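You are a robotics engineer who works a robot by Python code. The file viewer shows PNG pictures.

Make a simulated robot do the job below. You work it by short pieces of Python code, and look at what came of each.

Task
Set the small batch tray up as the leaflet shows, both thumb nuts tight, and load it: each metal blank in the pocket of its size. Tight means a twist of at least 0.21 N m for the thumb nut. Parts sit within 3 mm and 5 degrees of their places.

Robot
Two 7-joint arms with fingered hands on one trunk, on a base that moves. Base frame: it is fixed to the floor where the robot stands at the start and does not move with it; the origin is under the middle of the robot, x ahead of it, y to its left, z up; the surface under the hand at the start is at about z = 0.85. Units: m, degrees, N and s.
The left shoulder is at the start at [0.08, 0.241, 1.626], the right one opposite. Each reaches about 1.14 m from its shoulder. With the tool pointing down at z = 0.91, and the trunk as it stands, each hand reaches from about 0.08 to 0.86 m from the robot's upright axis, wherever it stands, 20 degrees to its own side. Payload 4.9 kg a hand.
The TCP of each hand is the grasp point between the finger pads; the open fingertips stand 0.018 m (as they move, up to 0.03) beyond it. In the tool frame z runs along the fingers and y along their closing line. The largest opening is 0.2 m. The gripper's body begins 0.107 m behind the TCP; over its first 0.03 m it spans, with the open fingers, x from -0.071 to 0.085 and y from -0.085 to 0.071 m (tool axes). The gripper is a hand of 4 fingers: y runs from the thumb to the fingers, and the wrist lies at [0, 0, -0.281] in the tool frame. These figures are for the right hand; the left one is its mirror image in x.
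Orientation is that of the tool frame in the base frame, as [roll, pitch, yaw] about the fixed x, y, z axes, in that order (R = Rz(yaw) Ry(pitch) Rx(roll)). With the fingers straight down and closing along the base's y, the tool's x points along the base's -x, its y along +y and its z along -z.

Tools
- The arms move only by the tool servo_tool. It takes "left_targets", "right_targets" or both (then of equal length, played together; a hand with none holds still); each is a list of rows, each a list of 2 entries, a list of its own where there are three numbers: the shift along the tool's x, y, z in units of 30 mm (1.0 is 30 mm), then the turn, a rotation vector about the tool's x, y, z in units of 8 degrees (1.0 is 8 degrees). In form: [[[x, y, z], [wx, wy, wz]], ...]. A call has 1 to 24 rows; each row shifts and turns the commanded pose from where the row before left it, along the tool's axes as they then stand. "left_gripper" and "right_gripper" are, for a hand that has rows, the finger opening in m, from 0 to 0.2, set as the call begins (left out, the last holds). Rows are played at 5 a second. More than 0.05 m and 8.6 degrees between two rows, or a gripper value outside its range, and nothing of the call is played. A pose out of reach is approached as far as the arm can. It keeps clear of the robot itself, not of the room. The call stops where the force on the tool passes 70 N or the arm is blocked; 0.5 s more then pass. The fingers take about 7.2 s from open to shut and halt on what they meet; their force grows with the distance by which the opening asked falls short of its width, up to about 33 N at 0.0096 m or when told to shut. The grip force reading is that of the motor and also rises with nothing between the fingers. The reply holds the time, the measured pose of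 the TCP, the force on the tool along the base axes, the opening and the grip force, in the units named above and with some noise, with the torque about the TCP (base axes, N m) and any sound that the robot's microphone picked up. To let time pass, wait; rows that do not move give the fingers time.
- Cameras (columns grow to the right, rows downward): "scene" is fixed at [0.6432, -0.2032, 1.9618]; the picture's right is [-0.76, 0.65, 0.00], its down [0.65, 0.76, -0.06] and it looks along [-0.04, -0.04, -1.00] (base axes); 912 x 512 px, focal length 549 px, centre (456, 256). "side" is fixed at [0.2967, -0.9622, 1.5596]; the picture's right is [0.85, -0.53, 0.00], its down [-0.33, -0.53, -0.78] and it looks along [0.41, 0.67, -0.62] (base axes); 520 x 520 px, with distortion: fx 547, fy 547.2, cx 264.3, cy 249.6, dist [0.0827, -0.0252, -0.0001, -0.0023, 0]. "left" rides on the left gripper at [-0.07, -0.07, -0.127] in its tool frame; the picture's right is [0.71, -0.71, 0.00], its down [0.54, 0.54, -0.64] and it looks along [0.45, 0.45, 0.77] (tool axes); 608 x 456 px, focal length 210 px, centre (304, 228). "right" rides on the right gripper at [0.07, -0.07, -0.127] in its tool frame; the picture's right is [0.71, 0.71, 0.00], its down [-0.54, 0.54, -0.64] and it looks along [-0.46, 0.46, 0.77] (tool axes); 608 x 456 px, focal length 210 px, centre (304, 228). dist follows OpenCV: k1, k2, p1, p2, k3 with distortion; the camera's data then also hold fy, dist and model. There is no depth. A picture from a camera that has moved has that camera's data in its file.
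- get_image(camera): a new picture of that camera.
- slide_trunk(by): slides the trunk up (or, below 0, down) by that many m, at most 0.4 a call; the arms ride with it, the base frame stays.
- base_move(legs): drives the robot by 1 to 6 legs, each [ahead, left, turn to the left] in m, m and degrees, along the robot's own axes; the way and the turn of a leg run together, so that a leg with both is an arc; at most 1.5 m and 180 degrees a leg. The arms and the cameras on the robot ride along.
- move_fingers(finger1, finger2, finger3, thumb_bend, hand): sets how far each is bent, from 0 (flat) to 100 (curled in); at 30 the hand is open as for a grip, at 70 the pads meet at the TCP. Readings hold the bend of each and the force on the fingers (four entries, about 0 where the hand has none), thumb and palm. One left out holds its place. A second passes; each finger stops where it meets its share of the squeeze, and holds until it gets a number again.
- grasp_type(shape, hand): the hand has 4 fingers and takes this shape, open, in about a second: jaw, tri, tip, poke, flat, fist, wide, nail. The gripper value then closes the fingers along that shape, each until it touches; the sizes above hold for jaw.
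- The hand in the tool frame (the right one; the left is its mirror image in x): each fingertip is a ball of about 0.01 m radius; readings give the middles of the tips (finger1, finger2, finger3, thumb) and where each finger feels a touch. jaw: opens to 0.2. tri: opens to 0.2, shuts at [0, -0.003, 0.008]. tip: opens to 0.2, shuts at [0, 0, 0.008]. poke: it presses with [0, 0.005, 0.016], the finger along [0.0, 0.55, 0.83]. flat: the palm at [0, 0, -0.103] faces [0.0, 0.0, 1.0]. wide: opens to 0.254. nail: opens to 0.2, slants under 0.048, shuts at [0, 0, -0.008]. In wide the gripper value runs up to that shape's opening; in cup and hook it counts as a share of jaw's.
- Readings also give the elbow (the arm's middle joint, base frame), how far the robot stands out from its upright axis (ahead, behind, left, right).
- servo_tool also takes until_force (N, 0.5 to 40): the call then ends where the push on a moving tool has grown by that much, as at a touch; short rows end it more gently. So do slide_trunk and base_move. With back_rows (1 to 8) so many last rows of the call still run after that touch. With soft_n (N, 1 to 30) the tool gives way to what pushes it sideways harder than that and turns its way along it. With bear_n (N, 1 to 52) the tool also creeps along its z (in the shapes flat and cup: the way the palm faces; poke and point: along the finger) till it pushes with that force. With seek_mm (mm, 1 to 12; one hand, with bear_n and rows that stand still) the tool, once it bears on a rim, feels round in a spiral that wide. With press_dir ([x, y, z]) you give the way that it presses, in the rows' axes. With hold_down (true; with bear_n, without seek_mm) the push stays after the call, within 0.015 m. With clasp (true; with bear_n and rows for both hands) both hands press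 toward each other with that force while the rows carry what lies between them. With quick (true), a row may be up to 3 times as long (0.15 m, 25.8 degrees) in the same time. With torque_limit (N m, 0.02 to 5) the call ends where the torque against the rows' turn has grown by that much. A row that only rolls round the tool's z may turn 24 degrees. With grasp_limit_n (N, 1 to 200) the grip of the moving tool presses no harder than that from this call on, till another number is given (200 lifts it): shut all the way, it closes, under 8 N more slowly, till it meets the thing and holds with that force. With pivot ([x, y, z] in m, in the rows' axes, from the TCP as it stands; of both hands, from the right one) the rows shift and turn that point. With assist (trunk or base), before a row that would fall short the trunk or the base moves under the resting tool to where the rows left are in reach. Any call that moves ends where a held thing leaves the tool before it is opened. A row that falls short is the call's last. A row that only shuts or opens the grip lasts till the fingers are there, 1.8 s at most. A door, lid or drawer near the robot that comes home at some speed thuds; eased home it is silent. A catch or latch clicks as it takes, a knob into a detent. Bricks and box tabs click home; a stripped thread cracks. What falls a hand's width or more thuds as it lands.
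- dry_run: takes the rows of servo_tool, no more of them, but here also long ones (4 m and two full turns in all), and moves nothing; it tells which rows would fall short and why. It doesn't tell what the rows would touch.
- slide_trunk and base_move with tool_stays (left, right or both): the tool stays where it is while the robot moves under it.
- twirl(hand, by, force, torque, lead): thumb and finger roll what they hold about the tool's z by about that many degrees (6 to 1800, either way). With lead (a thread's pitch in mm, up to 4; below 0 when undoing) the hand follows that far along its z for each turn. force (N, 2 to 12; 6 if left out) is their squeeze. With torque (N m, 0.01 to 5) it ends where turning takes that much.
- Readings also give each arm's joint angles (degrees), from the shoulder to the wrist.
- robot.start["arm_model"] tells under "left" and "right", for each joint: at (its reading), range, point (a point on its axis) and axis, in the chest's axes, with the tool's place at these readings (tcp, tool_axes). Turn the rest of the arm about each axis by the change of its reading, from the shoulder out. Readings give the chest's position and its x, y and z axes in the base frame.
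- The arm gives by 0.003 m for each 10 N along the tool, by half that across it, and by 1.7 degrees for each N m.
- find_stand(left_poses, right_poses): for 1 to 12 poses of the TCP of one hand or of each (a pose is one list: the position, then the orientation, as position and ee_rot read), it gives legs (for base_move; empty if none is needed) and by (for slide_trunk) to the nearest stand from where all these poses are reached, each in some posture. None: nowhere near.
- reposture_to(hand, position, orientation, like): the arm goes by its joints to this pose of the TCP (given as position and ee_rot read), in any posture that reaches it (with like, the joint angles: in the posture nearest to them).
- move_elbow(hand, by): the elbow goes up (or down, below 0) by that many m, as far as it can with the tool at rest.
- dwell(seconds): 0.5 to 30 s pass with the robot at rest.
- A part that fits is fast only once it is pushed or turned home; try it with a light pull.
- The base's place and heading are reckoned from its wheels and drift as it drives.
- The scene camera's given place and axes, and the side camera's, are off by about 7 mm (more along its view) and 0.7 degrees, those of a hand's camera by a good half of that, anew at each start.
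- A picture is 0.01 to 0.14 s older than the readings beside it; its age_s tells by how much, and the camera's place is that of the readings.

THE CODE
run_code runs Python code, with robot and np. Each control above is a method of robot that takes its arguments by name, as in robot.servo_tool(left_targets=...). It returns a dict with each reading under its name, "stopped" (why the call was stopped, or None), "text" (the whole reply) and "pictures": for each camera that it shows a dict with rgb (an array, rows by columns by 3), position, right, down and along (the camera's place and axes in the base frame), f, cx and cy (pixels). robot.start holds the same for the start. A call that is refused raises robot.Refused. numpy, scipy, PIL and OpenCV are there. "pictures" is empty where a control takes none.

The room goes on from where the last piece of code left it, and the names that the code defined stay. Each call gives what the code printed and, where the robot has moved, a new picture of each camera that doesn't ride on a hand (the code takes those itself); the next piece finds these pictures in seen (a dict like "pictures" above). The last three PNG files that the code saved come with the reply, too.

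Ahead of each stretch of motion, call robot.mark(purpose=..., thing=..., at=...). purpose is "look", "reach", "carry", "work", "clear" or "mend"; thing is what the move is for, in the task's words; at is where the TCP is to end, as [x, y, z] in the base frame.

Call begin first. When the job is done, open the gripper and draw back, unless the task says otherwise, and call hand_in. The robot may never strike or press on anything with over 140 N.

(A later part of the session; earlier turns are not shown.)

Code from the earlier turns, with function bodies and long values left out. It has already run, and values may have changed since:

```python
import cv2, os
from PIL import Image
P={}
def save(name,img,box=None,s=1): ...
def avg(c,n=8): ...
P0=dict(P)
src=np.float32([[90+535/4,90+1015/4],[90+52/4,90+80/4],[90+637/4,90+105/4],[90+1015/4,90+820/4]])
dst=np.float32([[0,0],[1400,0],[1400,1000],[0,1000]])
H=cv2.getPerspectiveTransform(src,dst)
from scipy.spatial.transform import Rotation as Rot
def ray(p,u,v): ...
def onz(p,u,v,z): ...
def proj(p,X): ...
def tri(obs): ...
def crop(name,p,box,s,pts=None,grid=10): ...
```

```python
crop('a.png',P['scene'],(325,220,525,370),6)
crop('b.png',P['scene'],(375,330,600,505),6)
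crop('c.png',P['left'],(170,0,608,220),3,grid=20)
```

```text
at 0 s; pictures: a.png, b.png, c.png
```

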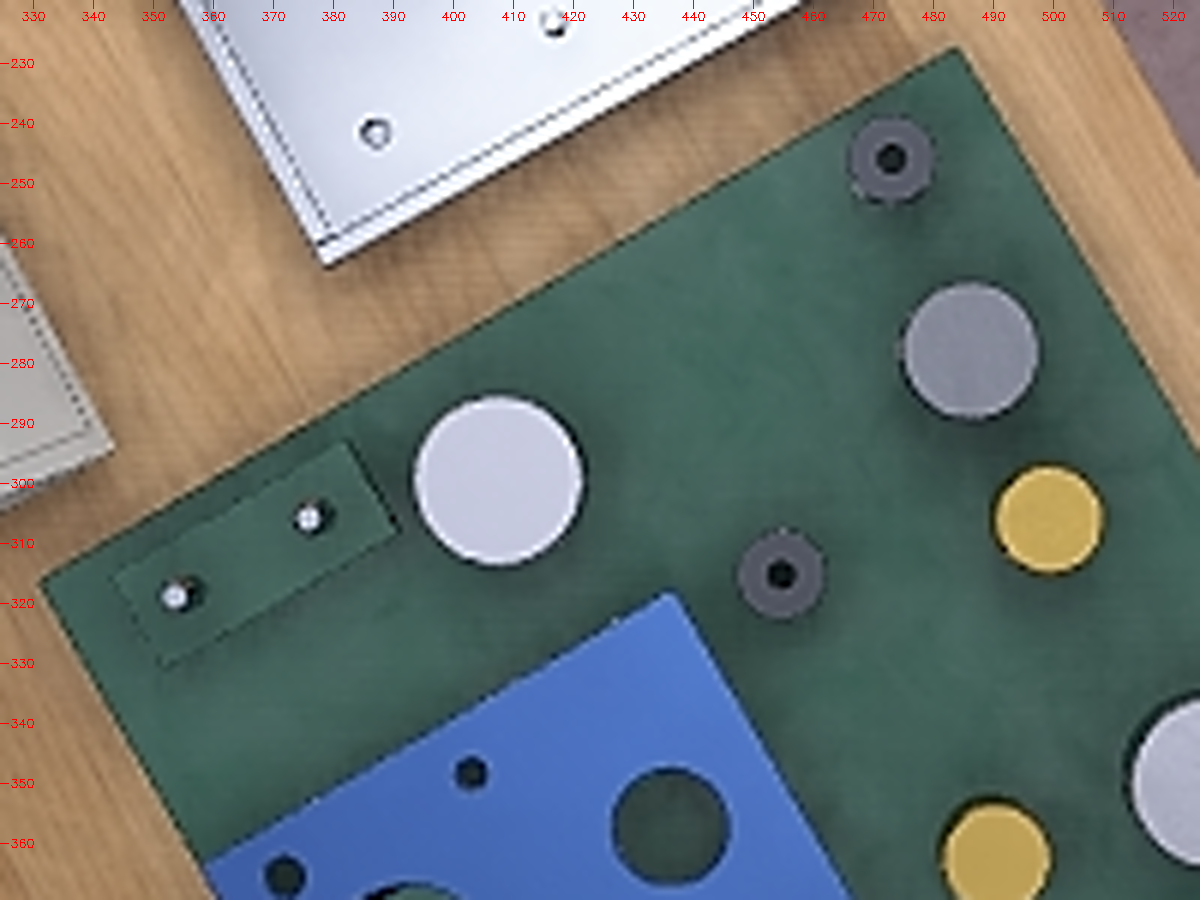

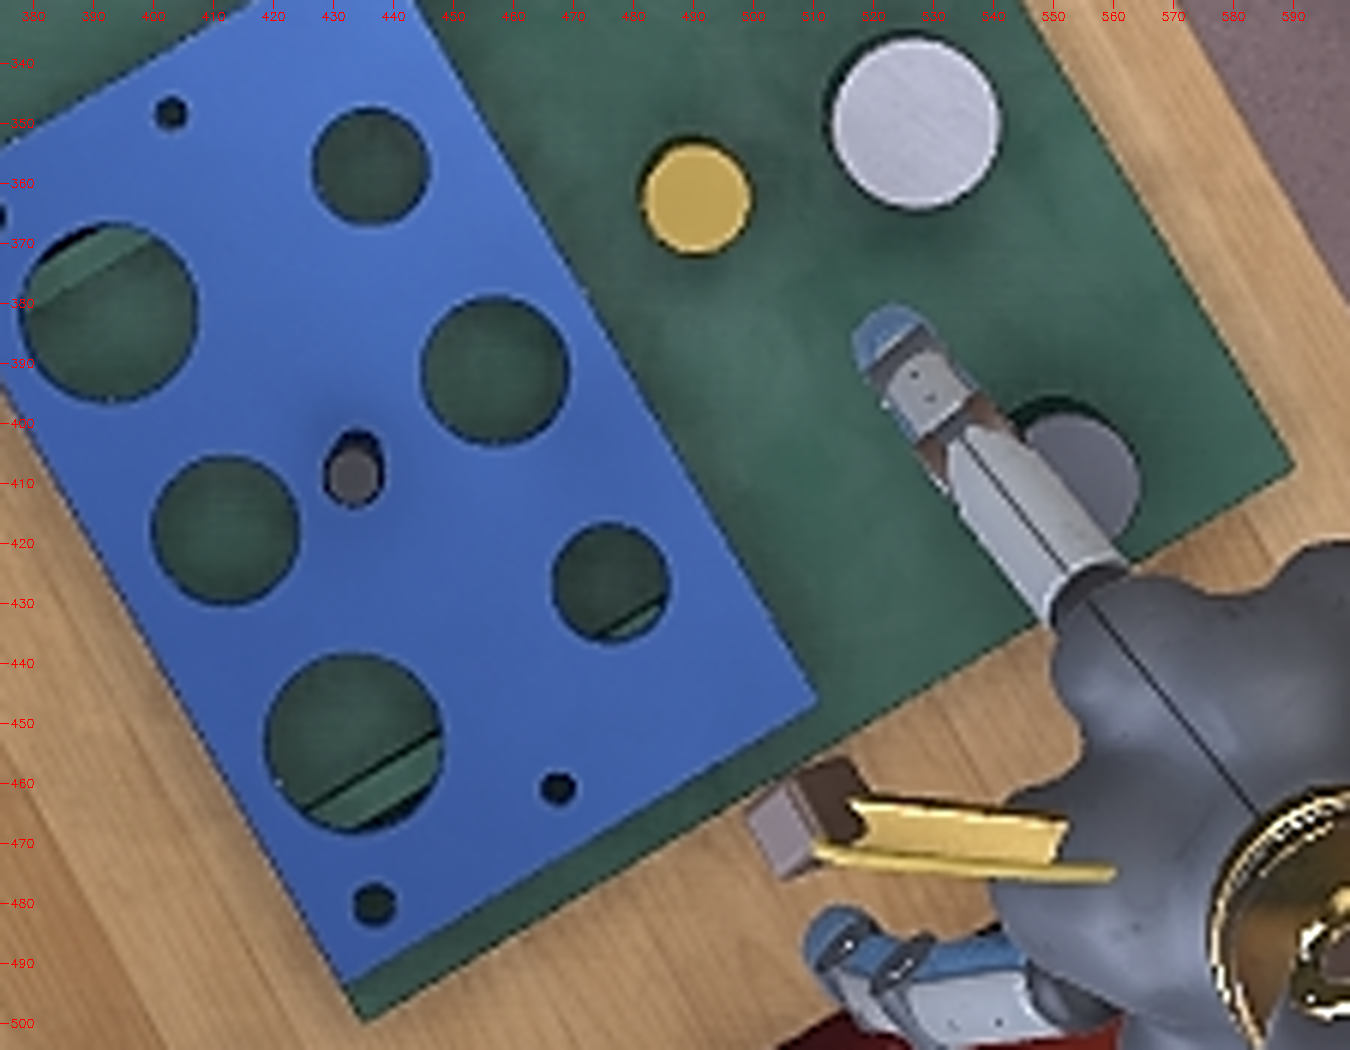

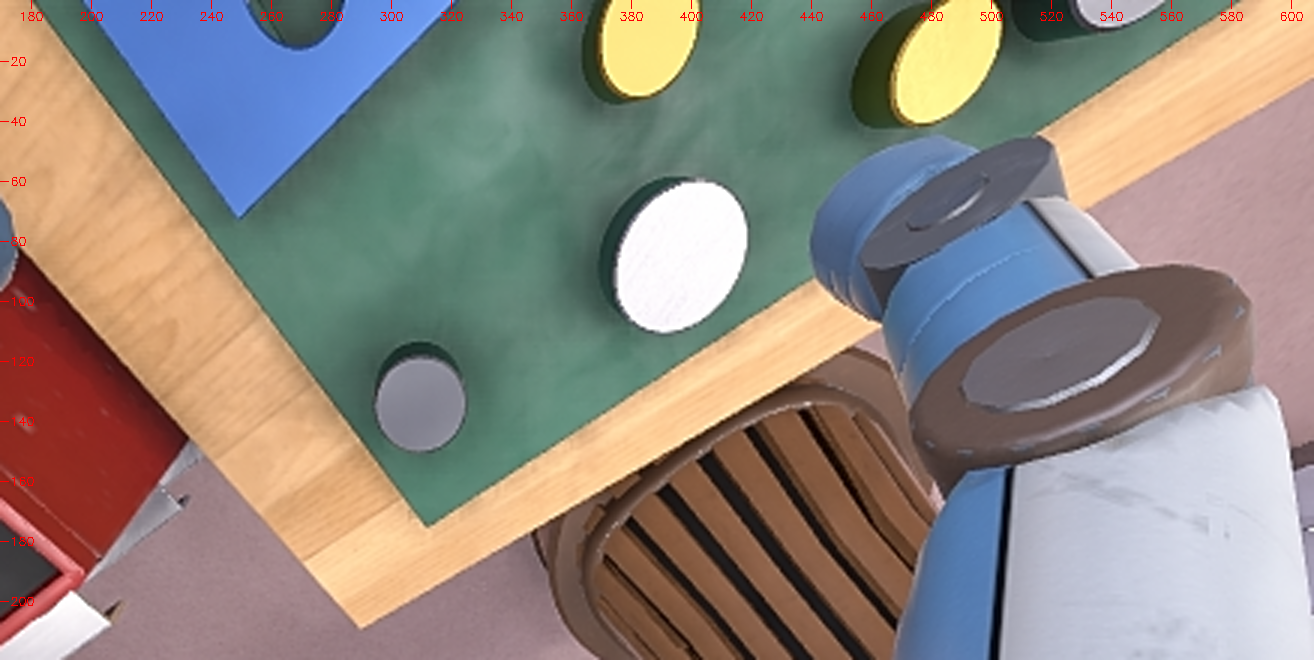

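```python
from scipy.optimize import least_squares
VIEWS={}  # name -> (camtype, picture)
for c in P0: VIEWS[c+'0']=(c,P0[c])
OBS=[]
def add(view,org,s,d,w=1.0):
    for k,(X,Y) in d.items(): OBS.append((view,k,org[0]+X/s-.5,org[1]+Y/s-.5,w))
add('scene0',(295,70),6,dict(hole2=(195,380),stud2=(374,277),hole1=(556,1032),stud1=(734,921),tNR=(594,57),tNL=(1048,863),tFL=(506,1166)))
add('scene0',(325,220),6,dict(mNR=(958,46),nut1=(891,158),nut2=(782,574),steel1=(970,349),brass1=(1049,519),alu1=(498,480),pinA=(175,596),pinB=(308,518),pNR=(670,591),shR=(471,773),phR=(285,876),hNR=(344,440),hNL=(396,532),hFR=(110,572)))
add('scene0',(375,330),6,dict(alu2=(916,123),brass2=(696,198),steel2=(1071,482),mNL=(1296,466),pNL=(818,701),pFL=(343,988),sR=(371,166),mN=(495,370),sL=(611,583),lR=(110,313),mF=(226,530),lL=(354,743),shL=(558,788),phL=(374,905),knob=(352,477)))
add('side0',(130,145),6,dict(alu2=(207,380),brass2=(418,359),brass1=(291,539),steel1=(323,648),nut1=(352,818),nut2=(560,557),mNR=(252,944),pNR=(668,556),pFL=(830,65),sR=(707,424),mN=(628,313),sL=(565,208),lL=(795,158),shL=(639,124),phL=(797,90),knob=(756,205),hole1=(906,920),tFL=(975,818),tNL=(328,990),hNL=(930,640),hNR=(975,698),hFR=(1216,630)))
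add('side0',(225,380),7,dict(hole2=(856,231),stud2=(548,287),tFR=(1088,290),tNR=(124,634)))
add('right0',(285,180),7,dict(hole1=(395,317),stud1=(622,233),tFL=(342,441),tNL=(1024,124),mNR=(1079,174),nut1=(992,325),nut2=(774,631),alu1=(528,617),brass2=(926,798),pinA=(224,709),pinB=(346,663),pNL=(911,968),phR=(316,813),shR=(474,758),lR=(416,847),mF=(498,928)))
add('right0',(215,0),7,dict(hole2=(317,794),stud2=(595,588),tFR=(79,768)))
add('left0',(170,0),3,dict(pNL=(239,218),mNL=(429,527),steel2=(421,404),alu2=(681,258)))
add('left0',(170,0),3,dict(brass1=(946,60),brass2=(649,35)),0.4)
CAMS=['scene','side','left','right']
CAL={c:np.zeros(6) for c in CAMS}
def corr(c,p,e=None):
    e=CAL[c] if e is None else e
    R=np.stack([p['right'],p['down'],p['along']],1)
    U,_,Vt=np.linalg.svd(R); R=U@Vt
    R2=R@Rot.from_rotvec(e[3:]).as_matrix()
    q=dict(p); q['position']=np.array(p['position'])+R@e[:3]; q['right'],q['down'],q['along']=R2.T
    if 'dist' not in p: q['cx']=p['cx']-.5; q['cy']=p['cy']-.5
    return q
GROUPS=[['hole1','hole2'],['stud1','stud2'],['tNR','tNL','tFL','tFR'],['mNR','mNL'],['nut1','nut2'],['pinA','pinB'],['pNR','pNL','pFL','sR','mN','sL','lR','mF','lL','shL','shR','phL','phR'],['hNR','hNL','hFR'],['alu1','alu2'],['brass1','brass2'],['steel1','steel2']]
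KNOWN=[] # (name, axis, value, sigma)
def BA(verbose=True):
    global PT
    names=sorted({o[1] for o in OBS}); ix={n:i for i,n in enumerate(names)}
    hv=[v for v in VIEWS if VIEWS[v][0] in('left','right') and any(o[0]==v for o in OBS)]
    X0=[]
    for n in names:
        ob=[(corr(*VIEWS[o[0]]),o[2],o[3]) for o in OBS if o[1]==n]
        X0.append(tri(ob)[0] if len({o[0] for o in OBS if o[1]==n})>1 else onz(*ob[0],0.87))
    x0=np.concatenate([np.concatenate([CAL[c] for c in CAMS]),np.ravel(X0),np.zeros(6*len(hv))])
    byv={v:[o for o in OBS if o[0]==v] for v in VIEWS}
    def res(x,ret=False):
        E={c:x[6*i:6*i+6] for i,c in enumerate(CAMS)}; X=x[24:24+3*len(names)].reshape(-1,3); D=x[24+3*len(names):].reshape(-1,6); r=[];det=[]
        for v,os_ in byv.items():
            if not os_: continue
            c,p=VIEWS[v]; q=corr(c,p,E[c]+(D[hv.index(v)] if v in hv else 0))
            e=proj(q,X[[ix[o[1]] for o in os_]])-np.array([o[2:4] for o in os_])
            r.append((e*np.array([o[4] for o in os_])[:,None]/0.35).ravel()); det+=[(v,o[1],ee) for o,ee in zip(os_,e)]
        for c in CAMS:
            k=1 if c in('scene','side') else .55
            r.append(E[c]/(k*np.array([.005,.005,.009,.009,.009,.009])))
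        r.append((D/np.array([.0003]*3+[.001]*3)).ravel())
        for g in GROUPS:
            z=X[[ix[n] for n in g if n in ix],2]
            if len(z)>1: r.append((z-z.mean())/0.0003)
        for n,a,val,s in KNOWN: r.append([(X[ix[n],a]-val)/s])
        return det if ret else np.concatenate(r)
    s=least_squares(res,x0,loss='soft_l1',f_scale=2,x_scale=0.001)
    for i,c in enumerate(CAMS): CAL[c]=s.x[6*i:6*i+6]
    PT={n:s.x[24+3*i:27+3*i] for n,i in ix.items()}
    sd=np.sqrt(np.diag(np.linalg.pinv(s.jac.T@s.jac)))
    if verbose:
        for c in CAMS: print(c,CAL[c][:3]*1000,np.degrees(CAL[c][3:]))
        for n,i in ix.items():
            if verbose is True or n in verbose: print(n,PT[n],(sd[24+3*i:27+3*i]*1000).round(1))
        det=res(s.x,True); print('rms',np.sqrt(np.mean([e@e for _,_,e in det])),[(v,n,e.round(1)) for v,n,e in det if np.linalg.norm(e)>0.9])
BA()
d=lambda a,b: np.linalg.norm(PT[a]-PT[b])
ang=lambda a,b: np.degrees(np.arctan2(*(PT[b]-PT[a])[[1,0]]))
print(d('hole1','hole2'),d('phL','phR'),d('stud1','stud2'),d('shL','shR'),ang('hole2','hole1'),ang('phR','phL'),ang('stud2','stud1'),ang('shR','shL'),d('tNR','tNL'),d('tNL','tFL'),d('pNR','pNL'),d('pNL','pFL'))
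```

```text
scene [-3.2589  2.5907 -5.4826] [ 0.2114 -0.6306 -0.2597]
side [ 1.4647 -2.522   2.1941] [-0.5695  0.1569  0.0434]
left [1.8278 1.3629 6.1967] [-0.0516 -0.0877  0.2624]
right [-0.9177 -0.1988  1.6345] [ 0.0582 -0.0775  0.025 ]
alu1 [ 0.7415 -0.2544  0.8929] [2.4 2.5 3.7]
alu2 [ 0.6268 -0.0308  0.8929] [2.6 3.  3.7]
brass1 [ 0.6128 -0.1299  0.8926] [2.5 2.8 3.7]
brass2 [ 0.6961 -0.0572  0.8927] [2.5 3.  3.7]
hFR [ 0.8615 -0.3139  0.8725] [2.7 2.7 3.8]
hNL [ 0.78   -0.2645  0.8723] [2.5 2.6 3.8]
hNR [ 0.7745 -0.2986  0.8724] [2.5 2.5 3.8]
hole1 [ 0.701  -0.371   0.8693] [2.4 2.5 3.7]
hole2 [ 0.653  -0.621   0.8693] [2.4 2.8 3.7]
knob [ 0.8343 -0.0636  0.9155] [2.7 3.1 3.8]
lL [0.8942 0.0063 0.8813] [3.  3.5 3.9]
lR [ 0.8672 -0.1503  0.8813] [2.8 2.9 3.9]
mF [ 0.8826 -0.0724  0.8813] [2.9 3.2 3.9]
mN [ 0.7828 -0.0557  0.8813] [2.7 3.1 3.9]
mNL [0.6022 0.1405 0.8612] [2.9 3.9 3.8]
mNR [ 0.5331 -0.2684  0.8611] [2.5 2.5 3.7]
nut1 [ 0.5751 -0.2531  0.88  ] [2.4 2.5 3.7]
nut2 [ 0.6913 -0.1714  0.8801] [2.4 2.7 3.7]
pFL [0.9464 0.0632 0.8812] [3.2 3.8 3.9]
pNL [0.7704 0.0924 0.8813] [2.8 3.7 3.9]
pNR [ 0.7225 -0.1909  0.8813] [2.4 2.7 3.8]
phL [0.9221 0.0499 0.8814] [3.1 3.7 3.9]
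phR [ 0.8788 -0.2005  0.8814] [2.8 2.8 3.9]
pinA [ 0.8453 -0.2928  0.8971] [2.6 2.6 3.7]
pinB [ 0.7965 -0.2842  0.8972] [2.5 2.6 3.7]
sL [0.7978 0.0207 0.8813] [2.8 3.4 3.9]
sR [ 0.7717 -0.1321  0.8813] [2.6 2.9 3.8]
shL [0.853  0.0596 0.8814] [3.  3.7 3.9]
shR [ 0.8108 -0.187   0.8814] [2.6 2.8 3.9]
steel1 [ 0.597  -0.1882  0.8927] [2.4 2.6 3.7]
steel2 [0.6631 0.0885 0.8926] [2.7 3.5 3.7]
stud1 [ 0.6322 -0.3598  0.8819] [2.3 2.4 3.6]
stud2 [ 0.5853 -0.6052  0.8819] [2.4 2.7 3.6]
tFL [ 0.7423 -0.3468  0.873 ] [2.4 2.5 3.7]
tFR [ 0.6825 -0.6582  0.873 ] [2.5 2.9 3.7]
tNL [ 0.5389 -0.3084  0.8731] [2.4 2.4 3.6]
tNR [ 0.4787 -0.6186  0.873 ] [2.6 2.8 3.7]
rms 0.24864867410831706 []
0.2545176222518928 0.25409102879396767 0.24978705821162667 0.25015510224080384 79.13280417276451 80.16801472831003 79.1849899623826 80.29586236785703 0.31599120435975364 0.2069177948763565 0.28726269846121577 0.1783802098036254
at 0 s; pictures: none, as the robot has not moved
```

```python
S=corr('scene',P0['scene']); D=corr('side',P0['side']); Rr=corr('right',P0['right'])
print('leaf BL',tri([(S,343.3,294),(D,332.2,268.5),(Rr,303,257.5)]))
print('leaf TL',tri([(S,223.5,343.5),(D,424,136)]))
print('leaf BR',tri([(S,249,116),(D,469,457)]))
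def pose(p,yaw=180): return [float(x) for x in p]+[180,0,yaw]
ps=[pose([0.845,-0.293,0.89]),pose([0.845,-0.293,0.97]),pose([0.834,-0.064,0.90]),pose([0.834,-0.064,0.98]),pose([0.653,-0.621,0.885]),pose([0.585,-0.605,0.97]),pose([0.575,-0.253,0.97]),pose([0.663,0.0885,0.885]),pose([0.663,0.0885,0.97])]
r=robot.find_stand(right_poses=ps); print(r)
print(robot.get_image(camera='side').keys())
import inspect
print([m for m in dir(robot) if not m.startswith('_')])
```

```text
leaf BL (array([ 0.8368, -0.3478,  0.86  ]), [9.083235423825584e-05, 0.0005196755933877496, 0.0004946763445782854])
leaf TL (array([ 0.9851, -0.3755,  1.1144]), [0.001029870374093233, 0.0010298703740933579])
leaf BR (array([ 0.7553, -0.757 ,  0.8597]), [0.0012671281284544695, 0.0012671281284542778])
{'stopped': None, 'text': 'legs: [[0.075, 0.0, 0.0], [0.0, 0.0, 15.0]]\nby: -0.2', 'legs': [[0.075, 0.0, 0.0], [0.0, 0.0, 15.0]], 'by': -0.2, 'pictures': {}}
dict_keys(['stopped', 'text', 'taken', 'pictures'])
['Refused', 'start']
at 0 s; pictures: scene, side
```

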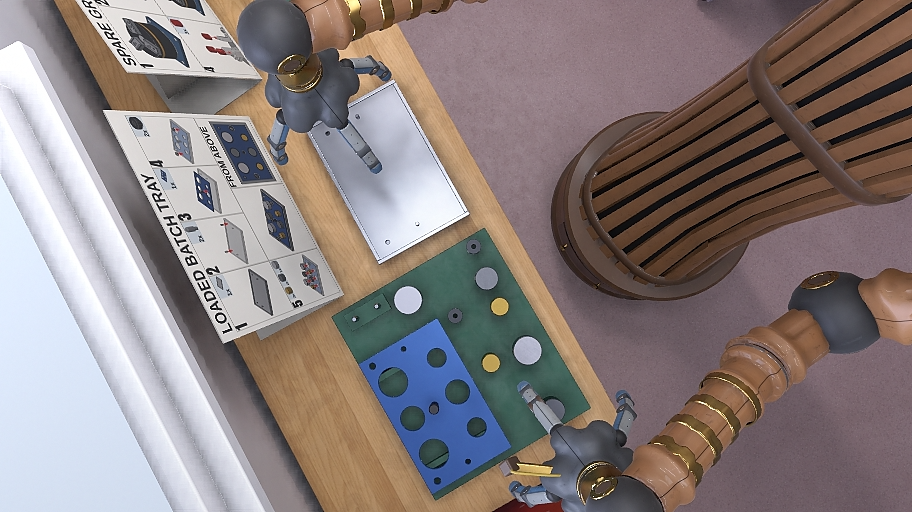

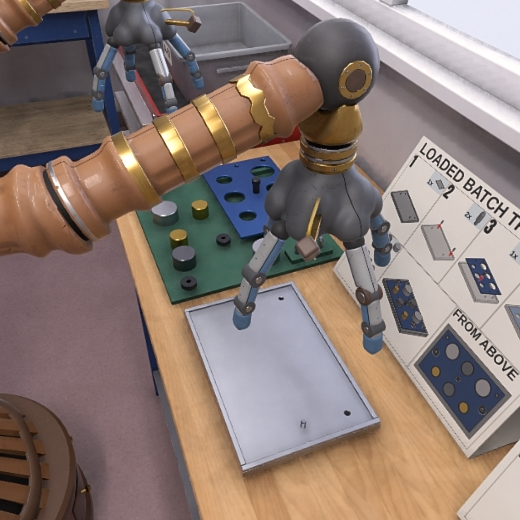

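```python
ST=dict(robot.start)
def show(r,h='right'):
    global ST
    ST=r
    print('t',r['time_s'],'stop',r['stopped'],'| pos',r[h+'_position'],r[h+'_ee_rot'],'F',r[h+'_ft_force'],'T',r[h+'_ft_torque'],'gap',r[h+'_finger_gap'],'grip',r[h+'_grasp_force'])
    print('   tips',r[h+'_fingertips'],'ff',r[h+'_finger forces'],'q',r[h+'_joint angles'])
    return r
robot.mark(purpose='reach',thing='locating pin',at=[0.838,-0.269,1.085])
r=show(robot.base_move(legs=[[0.05,0,22]]))
print(r['text'])
def snap(name,c='right',n=6):
    ps=[robot.get_image(camera=c)['pictures'][c] for i in range(n)]
    p=dict(ps[-1]); p['rgb']=np.clip(np.mean([q['rgb'].astype(np.float32) for q in ps],0)+.5,0,255).astype(np.uint8)
    for k in('position','right','down','along'): p[k]=np.mean([q[k] for q in ps],0)
    p['st']=ST
    VIEWS[name]=(c,p); return p
p=snap('right1'); print(p['position'])
crop('a.png',p,(0,0,608,456),2,grid=50)
```

```text
t 2.0 stop None | pos [0.8332, -0.2778, 1.0846] [179.9, -0.3, -158.5] F [-0.3, 0.7, 0.3] T [-0.01, 0.01, 0.0] gap 0.1999 grip 0.0
   tips [[0.1091, 0.0003, 0.0078], [0.0, 0.1095, 0.0084], [-0.1088, 0.0007, 0.0075], [0.0002, -0.1105, 0.0083]] ff [0.1, 0.1, 0.1, 0.0, 0.0, 0.0] q [63.9, 33.9, -50.7, 88.2, 27.2, -109.0, -99.0]
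time_s: 2.0
left_position: [0.6343, 0.3443, 1.0924]
left_ee_rot: [179.9, -0.2, -158.5]
left_ft_force: [-0.3, 0.1, -0.1]
left_ft_torque: [0.02, -0.02, -0.03]
left_finger_gap: 0.1999
left_grasp_force: 0.0
left_shape: jaw
left_bend: [30.0, 30.0, 30.0, 30.0]
left_finger forces: [0.1, 0.0, 0.2, 0.0, 0.0, 0.0]
left_fingertips: [[-0.1102, 0.0002, 0.008], [0.0, 0.1099, 0.0075], [0.1097, -0.0004, 0.0078], [0.0001, -0.1101, 0.0082]]
left_joint angles: [-29.3, 24.4, 20.9, 93.0, -9.4, -115.6, 96.0]
left_elbow: [0.2509, 0.2462, 1.2332]
right_position: [0.8332, -0.2778, 1.0846]
right_ee_rot: [179.9, -0.3, -158.5]
right_ft_force: [-0.3, 0.7, 0.3]
right_ft_torque: [-0.01, 0.01, 0.0]
right_finger_gap: 0.1999
right_grasp_force: 0.0
right_shape: jaw
right_bend: [30.0, 30.0, 30.0, 30.0]
right_finger forces: [0.1, 0.1, 0.1, 0.0, 0.0, 0.0]
right_fingertips: [[0.1091, 0.0003, 0.0078], [0.0, 0.1095, 0.0084], [-0.1088, 0.0007, 0.0075], [0.0002, -0.1105, 0.0083]]
right_joint angles: [63.9, 33.9, -50.7, 88.2, 27.2, -109.0, -99.0]
right_elbow: [0.4323, -0.3475, 1.2709]
trunk travel left (down, up): [-0.643, 0.197]
robot x, y, heading: [0.046, 0.0072, 21.5]
stands out: [0.792, 0.3, 0.345, 0.675]
chest position: [0.0533, 0.0083, 1.6253]
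chest axes: [[0.9306, 0.3661, -0.0047], [-0.3661, 0.9306, 0.0016], [0.0049, 0.0002, 1.0]]
[ 0.7947 -0.3675  1.212 ]
at 2 s; pictures: scene, side, a.png
```

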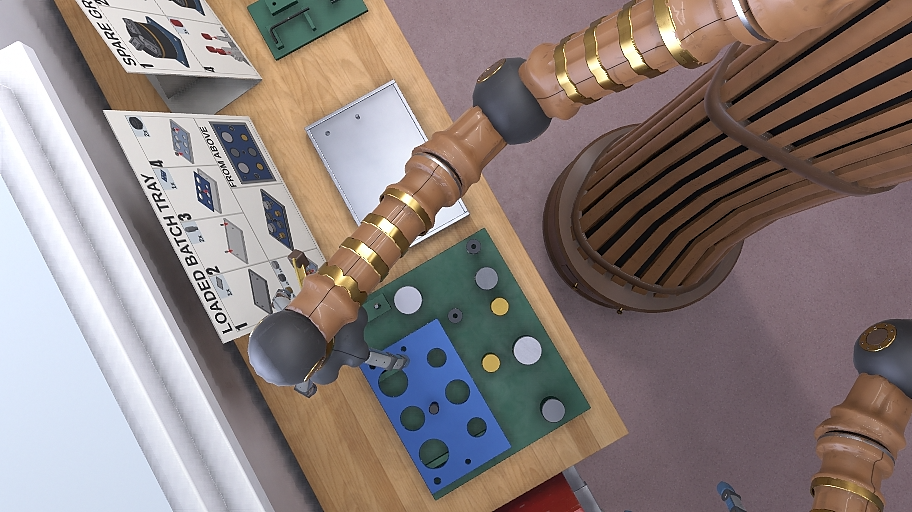

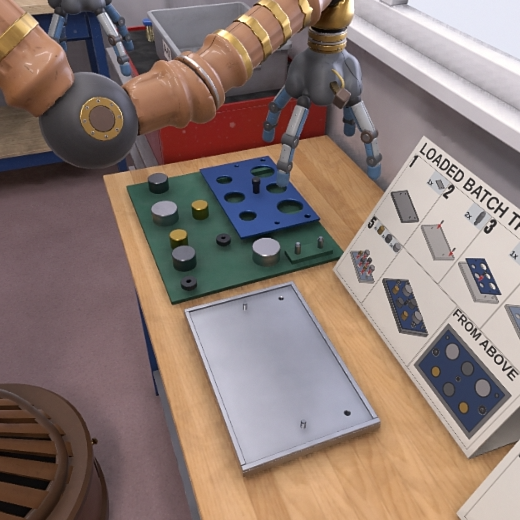

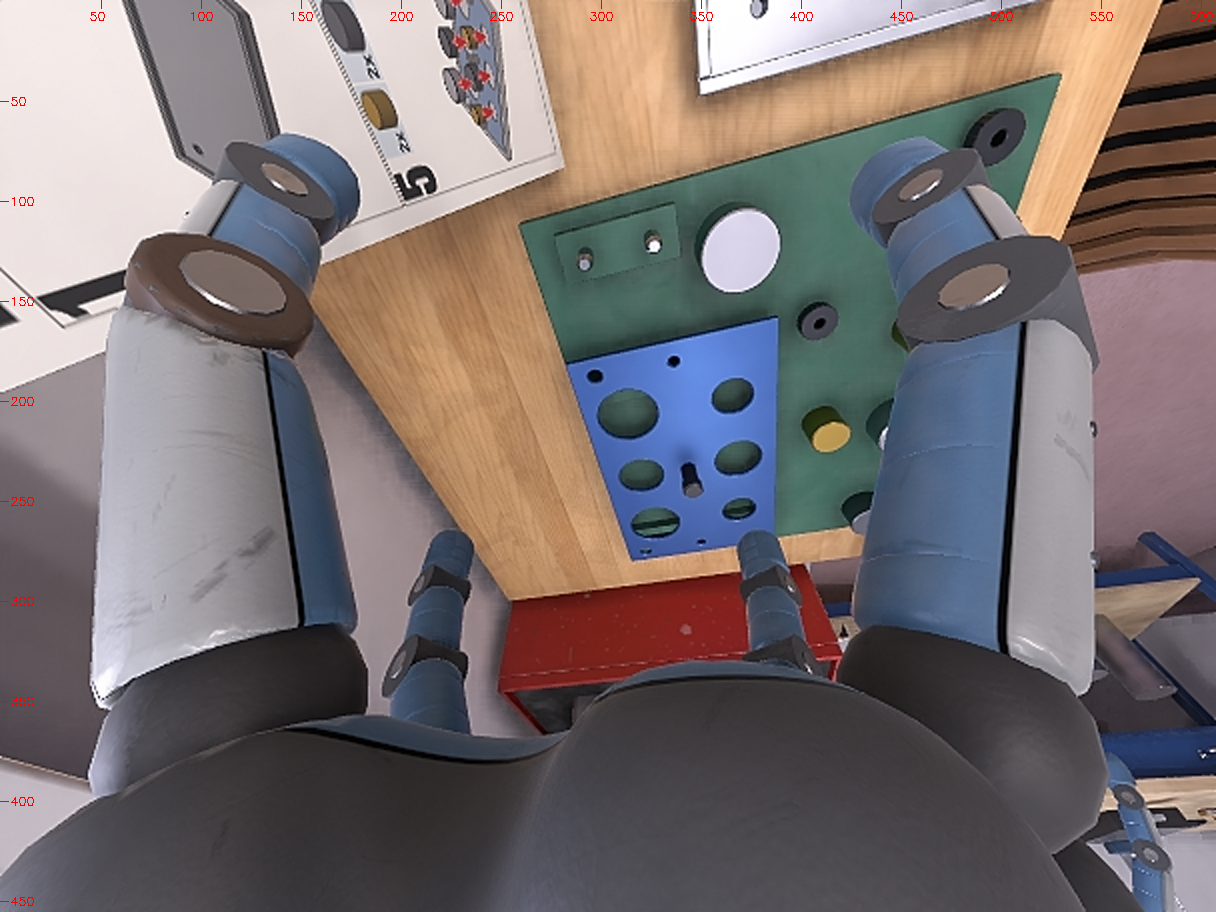

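```python
ps=snap('side1','side'); pc=snap('scene1','scene')
q=corr('right',VIEWS['right1'][1])
crop('a.png',q,(250,85,430,230),7,pts=proj(q,np.array(list(PT.values()))))
q=corr('side',ps)
crop('b.png',q,(205,190,345,320),9)
q=corr('right',VIEWS['right1'][1])
crop('c.png',q,(335,0,545,100),6,pts=proj(q,np.array(list(PT.values()))))
```

```text
at 2 s; pictures: a.png, b.png, c.png
```

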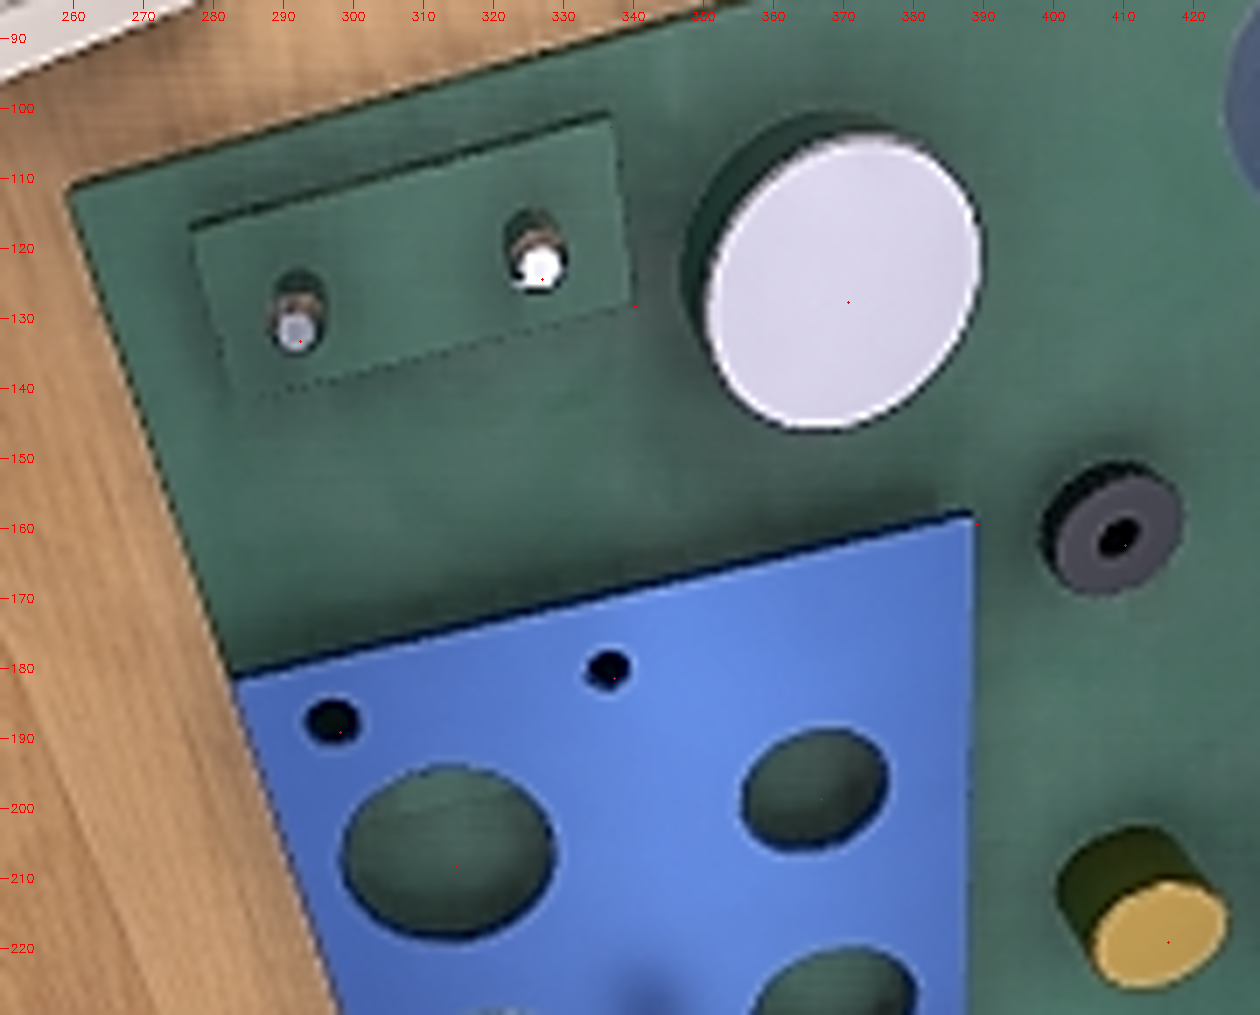

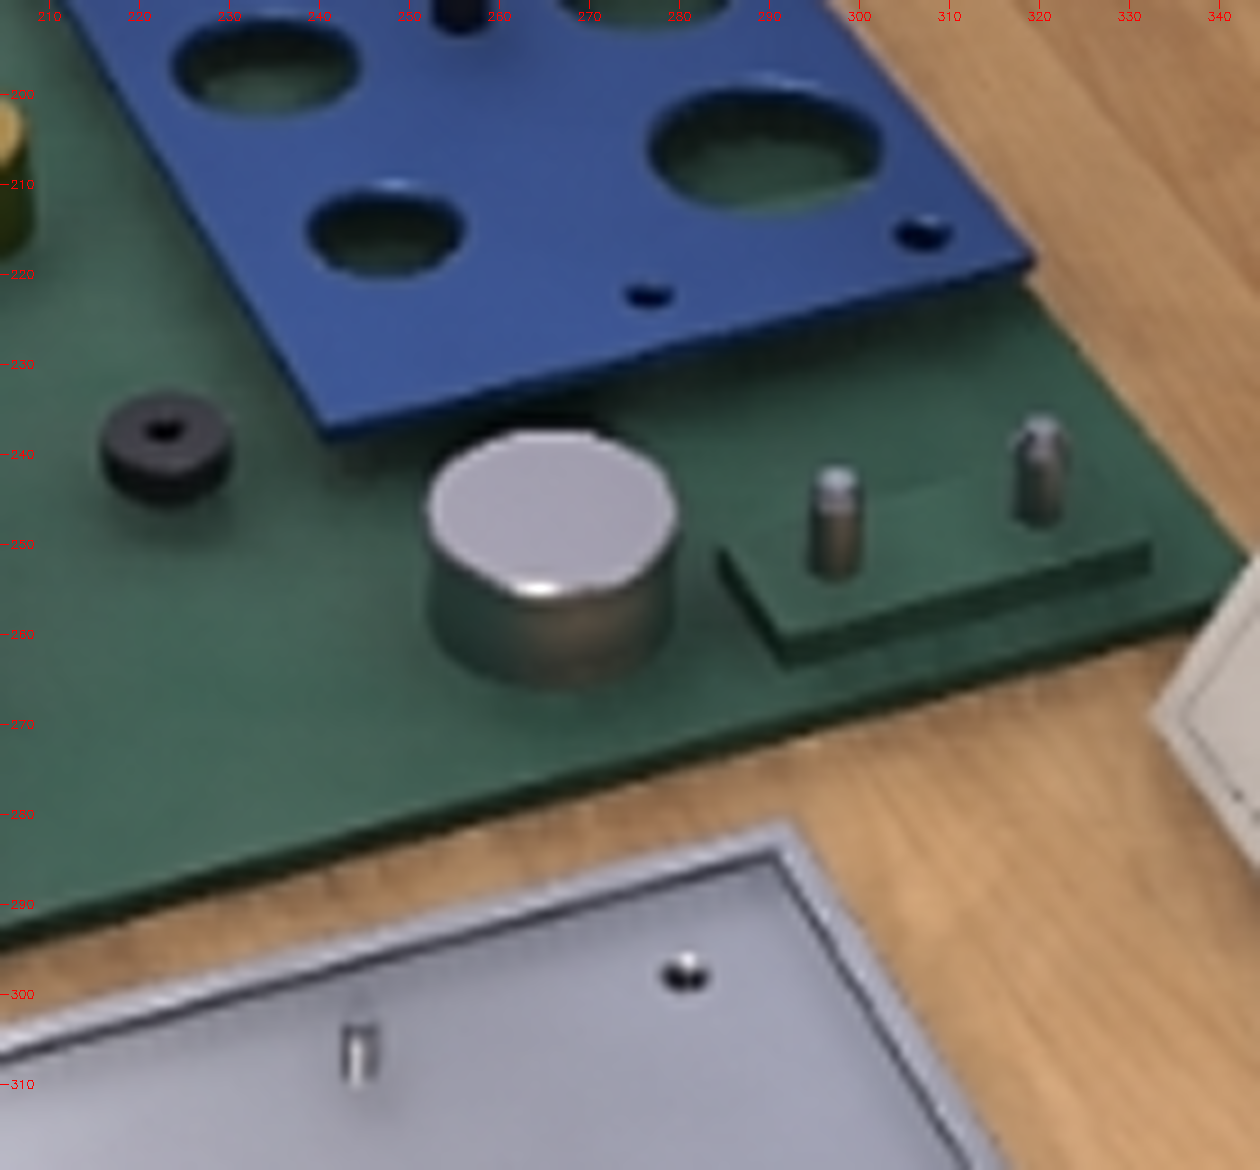

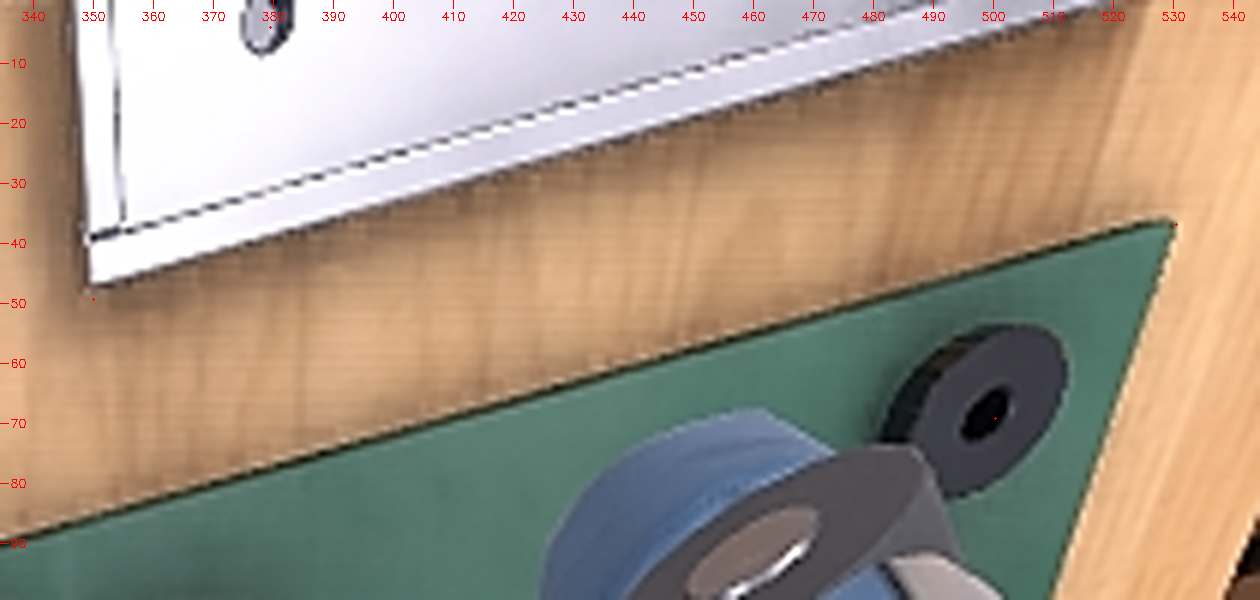

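```python
add('right1',(250,85),7,dict(pinA=(295,332),pinB=(539,268),alu1=(843,287),nut2=(1119,537),pNR=(973,519),pFR=(233,685),phR=(332,721),shR=(608,669),lR=(448,856),sR=(814,792),brass2=(1160,935),hNR=(611,119),hFR=(190,232),hNL=(634,302),mFR=(68,191)))
add('right1',(335,0),6,dict(tFL=(90,287),mNR=(1174,219),nut1=(985,414)))
add('right1',(0,0),2,dict(knob=(693,488),mF=(641,475),mN=(738,457.5),sL=(739,508),lL=(655.5,522.5),pFL=(633,561)),0.5)
add('side1',(205,190),9,dict(pinA=(1042,428),pinB=(837,478),alu1=(552,508),pFR=(1037,258),phR=(922,232),shR=(649,293),lR=(765,146),stud1=(360,1012)))
add('right0',(285,180),7,dict(pFR=(247,806)))
add('scene0',(325,220),6,dict(mFR=(40,581),pFR=(201,864)))
GROUPS[3].append('mFR'); GROUPS[6].append('pFR')
LOOSE={'right0':8,'left0':8}
TOOLOBS=[]  # (point in tool frame,u,v,w) for the right camera
def Rt(st,h='right'): return Rot.from_euler('xyz',st[h+'_ee_rot'],degrees=True).as_matrix()
p=VIEWS['right1'][1]; R=Rt(ST)
print(R.T@(p['position']-ST['right_position']),R.T@p['right'],R.T@p['down'],R.T@p['along'])
p=P0['right']; R=Rt(robot.start)
print(R.T@(p['position']-robot.start['right_position']),R.T@p['right'],R.T@p['down'],R.T@p['along'])
print([robot.get_image(camera='right')['pictures']['right']['position'] for i in range(3)])
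def BA(verbose=True):
    global PT
    names=sorted({o[1] for o in OBS}); ix={n:i for i,n in enumerate(names)}
    hv=[v for v in VIEWS if VIEWS[v][0] in('left','right') and any(o[0]==v for o in OBS)]
    X0=[]
    for n in names:
        if n in PT: X0.append(PT[n]); continue
        ob=[(corr(*VIEWS[o[0]]),o[2],o[3]) for o in OBS if o[1]==n]
        X0.append(tri(ob)[0] if len({o[0] for o in OBS if o[1]==n})>1 else onz(*ob[0],0.87))
    x0=np.concatenate([np.concatenate([CAL[c] for c in CAMS]),np.ravel(X0),np.zeros(6*len(hv))])
    byv={v:[o for o in OBS if o[0]==v] for v in VIEWS}
    Ls=np.array([LOOSE.get(v,1) for v in hv])[:,None]
    def res(x,ret=False):
        E={c:x[6*i:6*i+6] for i,c in enumerate(CAMS)}; X=x[24:24+3*len(names)].reshape(-1,3); D=x[24+3*len(names):].reshape(-1,6); r=[];det=[]
        for v,os_ in byv.items():
            if not os_: continue
            c,p=VIEWS[v]; q=corr(c,p,E[c]+(D[hv.index(v)] if v in hv else 0))
            e=proj(q,X[[ix[o[1]] for o in os_]])-np.array([o[2:4] for o in os_])
            r.append((e*np.array([o[4] for o in os_])[:,None]/0.35).ravel()); det+=[(v,o[1],ee) for o,ee in zip(os_,e)]
        for c in CAMS:
            k=1 if c in('scene','side') else .55
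            r.append(E[c]/(k*np.array([.005,.005,.009,.009,.009,.009])))
        r.append((D/Ls/np.array([.0003]*3+[.0007]*3)).ravel())
        for g in GROUPS:
            z=X[[ix[n] for n in g if n in ix],2]
            if len(z)>1: r.append((z-z.mean())/0.0003)
        for n,a,val,s in KNOWN: r.append([(X[ix[n],a]-val)/s])
        return det if ret else np.concatenate(r)
    s=least_squares(res,x0,loss='soft_l1',f_scale=2,x_scale=0.001,max_nfev=25)
    for i,c in enumerate(CAMS): CAL[c]=s.x[6*i:6*i+6]
    PT={n:s.x[24+3*i:27+3*i] for n,i in ix.items()}
    sd=np.sqrt(np.diag(np.linalg.pinv(s.jac.T@s.jac)))
    if verbose:
        for c in CAMS: print(c,CAL[c][:3]*1000,np.degrees(CAL[c][3:]))
        for n,i in ix.items():
            if verbose is True or n in verbose: print(n,PT[n],(sd[24+3*i:27+3*i]*1000).round(1))
        det=res(s.x,True); print('rms',np.sqrt(np.mean([e@e for _,_,e in det])),[(v,n,e.round(1)) for v,n,e in det if np.linalg.norm(e)>0.9])
KEY=['pinA','pinB','hNR','hole1','hole2','stud1','stud2','knob','mNR']
BA(KEY)
def Rdown(yaw): return Rot.from_euler('xyz',[180,0,yaw],degrees=True).as_matrix()
def path(pts,rad=0.04):
    pts=[np.array(p,float) for p in pts]; out=[pts[0]]
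    for i in range(1,len(pts)-1):
        a,b,c=pts[i-1:i+2]; la=np.linalg.norm(a-b); lc=np.linalg.norm(c-b)
        if la<1e-6 or lc<1e-6: continue
        A=b+(a-b)/la*min(rad,la*.5); C=b+(c-b)/lc*min(rad,lc*.5)
        for t in np.linspace(0,1,15): out.append((1-t)**2*A+2*t*(1-t)*b+t*t*C)
    out.append(pts[-1]); return np.array(out)
def rows_for(p0,R0,way,R1=None,v=0.16,n=None,rad=0.04,rot_span=(0,1)):
    R1=R0 if R1 is None else R1
    C=path([p0]+list(way),rad); s=np.r_[0,np.cumsum(np.linalg.norm(np.diff(C,axis=0),axis=1))]
    rv=Rot.from_matrix(R0.T@R1).as_rotvec(); a=np.degrees(np.linalg.norm(rv))
    if n is None: n=int(np.clip(np.ceil(max(s[-1]/v*5*1.5,a/7.5*1.5/(rot_span[1]-rot_span[0]))),3,24))
    t=np.linspace(0,1,n+1); f=3*t*t-2*t**3
    g=np.clip((f-rot_span[0])/(rot_span[1]-rot_span[0]),0,1)
    Ps=np.stack([np.interp(f*s[-1],s,C[:,k]) for k in range(3)],1); rows=[]
    for i in range(n):
        Ri=R0@Rot.from_rotvec(rv*g[i]).as_matrix()
        rows.append([(Ri.T@(Ps[i+1]-Ps[i])/0.03).tolist(),(np.degrees(rv*(g[i+1]-g[i]))/8).tolist()])
    return rows
def cur(): return np.array(ST['right_position']),Rt(ST)
def go(way,yaw=None,grip=None,v=0.16,n=None,rad=0.04,dry=False,R1=None,rot_span=(0,1),**kw):
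    p0,R0=cur()
    if yaw is not None: R1=Rdown(yaw)
    rows=rows_for(p0,R0,way,R1,v,n,rad,rot_span)
    if dry: print(len(rows),robot.dry_run(right_targets=rows)['text']); return
    if grip is not None: kw['right_gripper']=grip
    return show(robot.servo_tool(right_targets=rows,**kw))
go([[*PT['pinA'][:2],0.89]],yaw=200,n=24,dry=True)
```

```text
[ 0.0694 -0.0691 -0.1272] [0.7072 0.707  0.0036] [-0.5398  0.5432 -0.6431] [-0.4567  0.4529  0.7658]
[ 0.0691 -0.0711 -0.1274] [ 0.7083  0.7059 -0.0007] [-0.5403  0.5414 -0.6442] [-0.4543  0.4568  0.7648]
[array([ 0.7947, -0.3675,  1.212 ]), array([ 0.7947, -0.3675,  1.212 ]), array([ 0.7947, -0.3675,  1.212 ])]
scene [-3.7405  2.3217 -5.0274] [ 0.2635 -0.6289 -0.162 ]
side [ 1.0268 -1.8939  2.3427] [-0.5883  0.1933  0.1286]
left [1.6282 0.3475 4.5415] [-0.0146 -0.0601  0.1698]
right [-0.2305  0.1187  0.1738] [-0.0569 -0.003  -0.0592]
hNR [ 0.7735 -0.2999  0.8728] [2.3 2.5 3.7]
hole1 [ 0.7002 -0.3724  0.8697] [2.3 2.6 3.7]
hole2 [ 0.6518 -0.6221  0.8696] [2.5 3.  3.7]
knob [ 0.834  -0.0653  0.9149] [2.6 3.  3.7]
mNR [ 0.5325 -0.2697  0.8618] [2.4 2.5 3.7]
pinA [ 0.8446 -0.2943  0.898 ] [2.5 2.6 3.6]
pinB [ 0.7957 -0.2858  0.8981] [2.4 2.5 3.6]
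stud1 [ 0.6318 -0.3607  0.8832] [2.3 2.5 3.6]
stud2 [ 0.5841 -0.6062  0.883 ] [2.4 3.  3.6]
rms 0.30610499354543036 [('side0', 'hNL', array([-0.1, -1. ])), ('right1', 'knob', array([0., 1.])), ('side1', 'stud1', array([-0.1,  0.9]))]
24 every row is in reach
right fingertips at the last pose, as now bent (base frame): [[0.741, -0.331, 0.884], [0.806, -0.191, 0.884], [0.946, -0.256, 0.885], [0.881, -0.397, 0.884]]
at 2 s; pictures: scene, side
```

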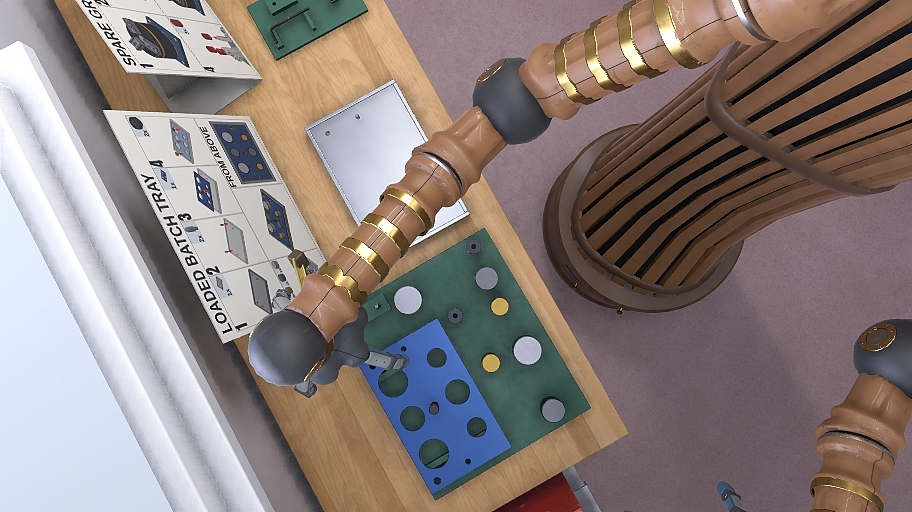

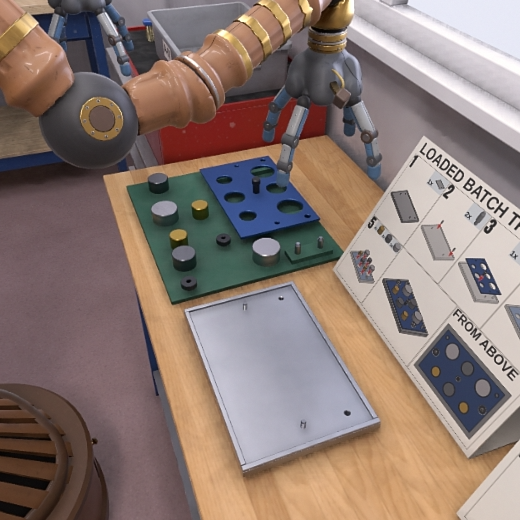

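```python
robot.mark(purpose='reach',thing='locating pin',at=[0.8446,-0.2943,0.894])
go([[0.840,-0.289,0.95]],yaw=199,grip=0.04,n=24)
p=snap('right2'); ps=snap('side2','side')
r=robot.get_image(camera='right'); print(r['text'],r['taken'])
R=Rt(ST); print(R.T@(p['position']-ST['right_position']),R.T@p['right'],R.T@p['down'],R.T@p['along'])
q=corr('right',p)
crop('a.png',q,(0,0,608,456),2,grid=50,pts=proj(q,np.array(list(PT.values()))))
```

```text
t 10.0 stop None | pos [0.8381, -0.2886, 0.9512] [-179.8, 0.1, -161.0] F [0.1, -1.2, 0.1] T [-0.03, 0.01, 0.01] gap 0.0409 grip 0.0
   tips [[0.0289, 0.0003, 0.008], [-0.0001, 0.0287, 0.008], [-0.0292, -0.0001, 0.0079], [-0.0001, -0.0303, 0.008]] ff [0.0, 0.0, 0.1, 0.0, 0.0, 0.0] q [62.1, 30.6, -51.2, 72.8, 23.2, -92.5, -101.5]
taken 
[ 0.0692 -0.0712 -0.1281] [0.7075 0.7067 0.0003] [-0.5413  0.5421 -0.6429] [-0.4546  0.4547  0.766 ]
at 10 s; pictures: scene, side, a.png
```

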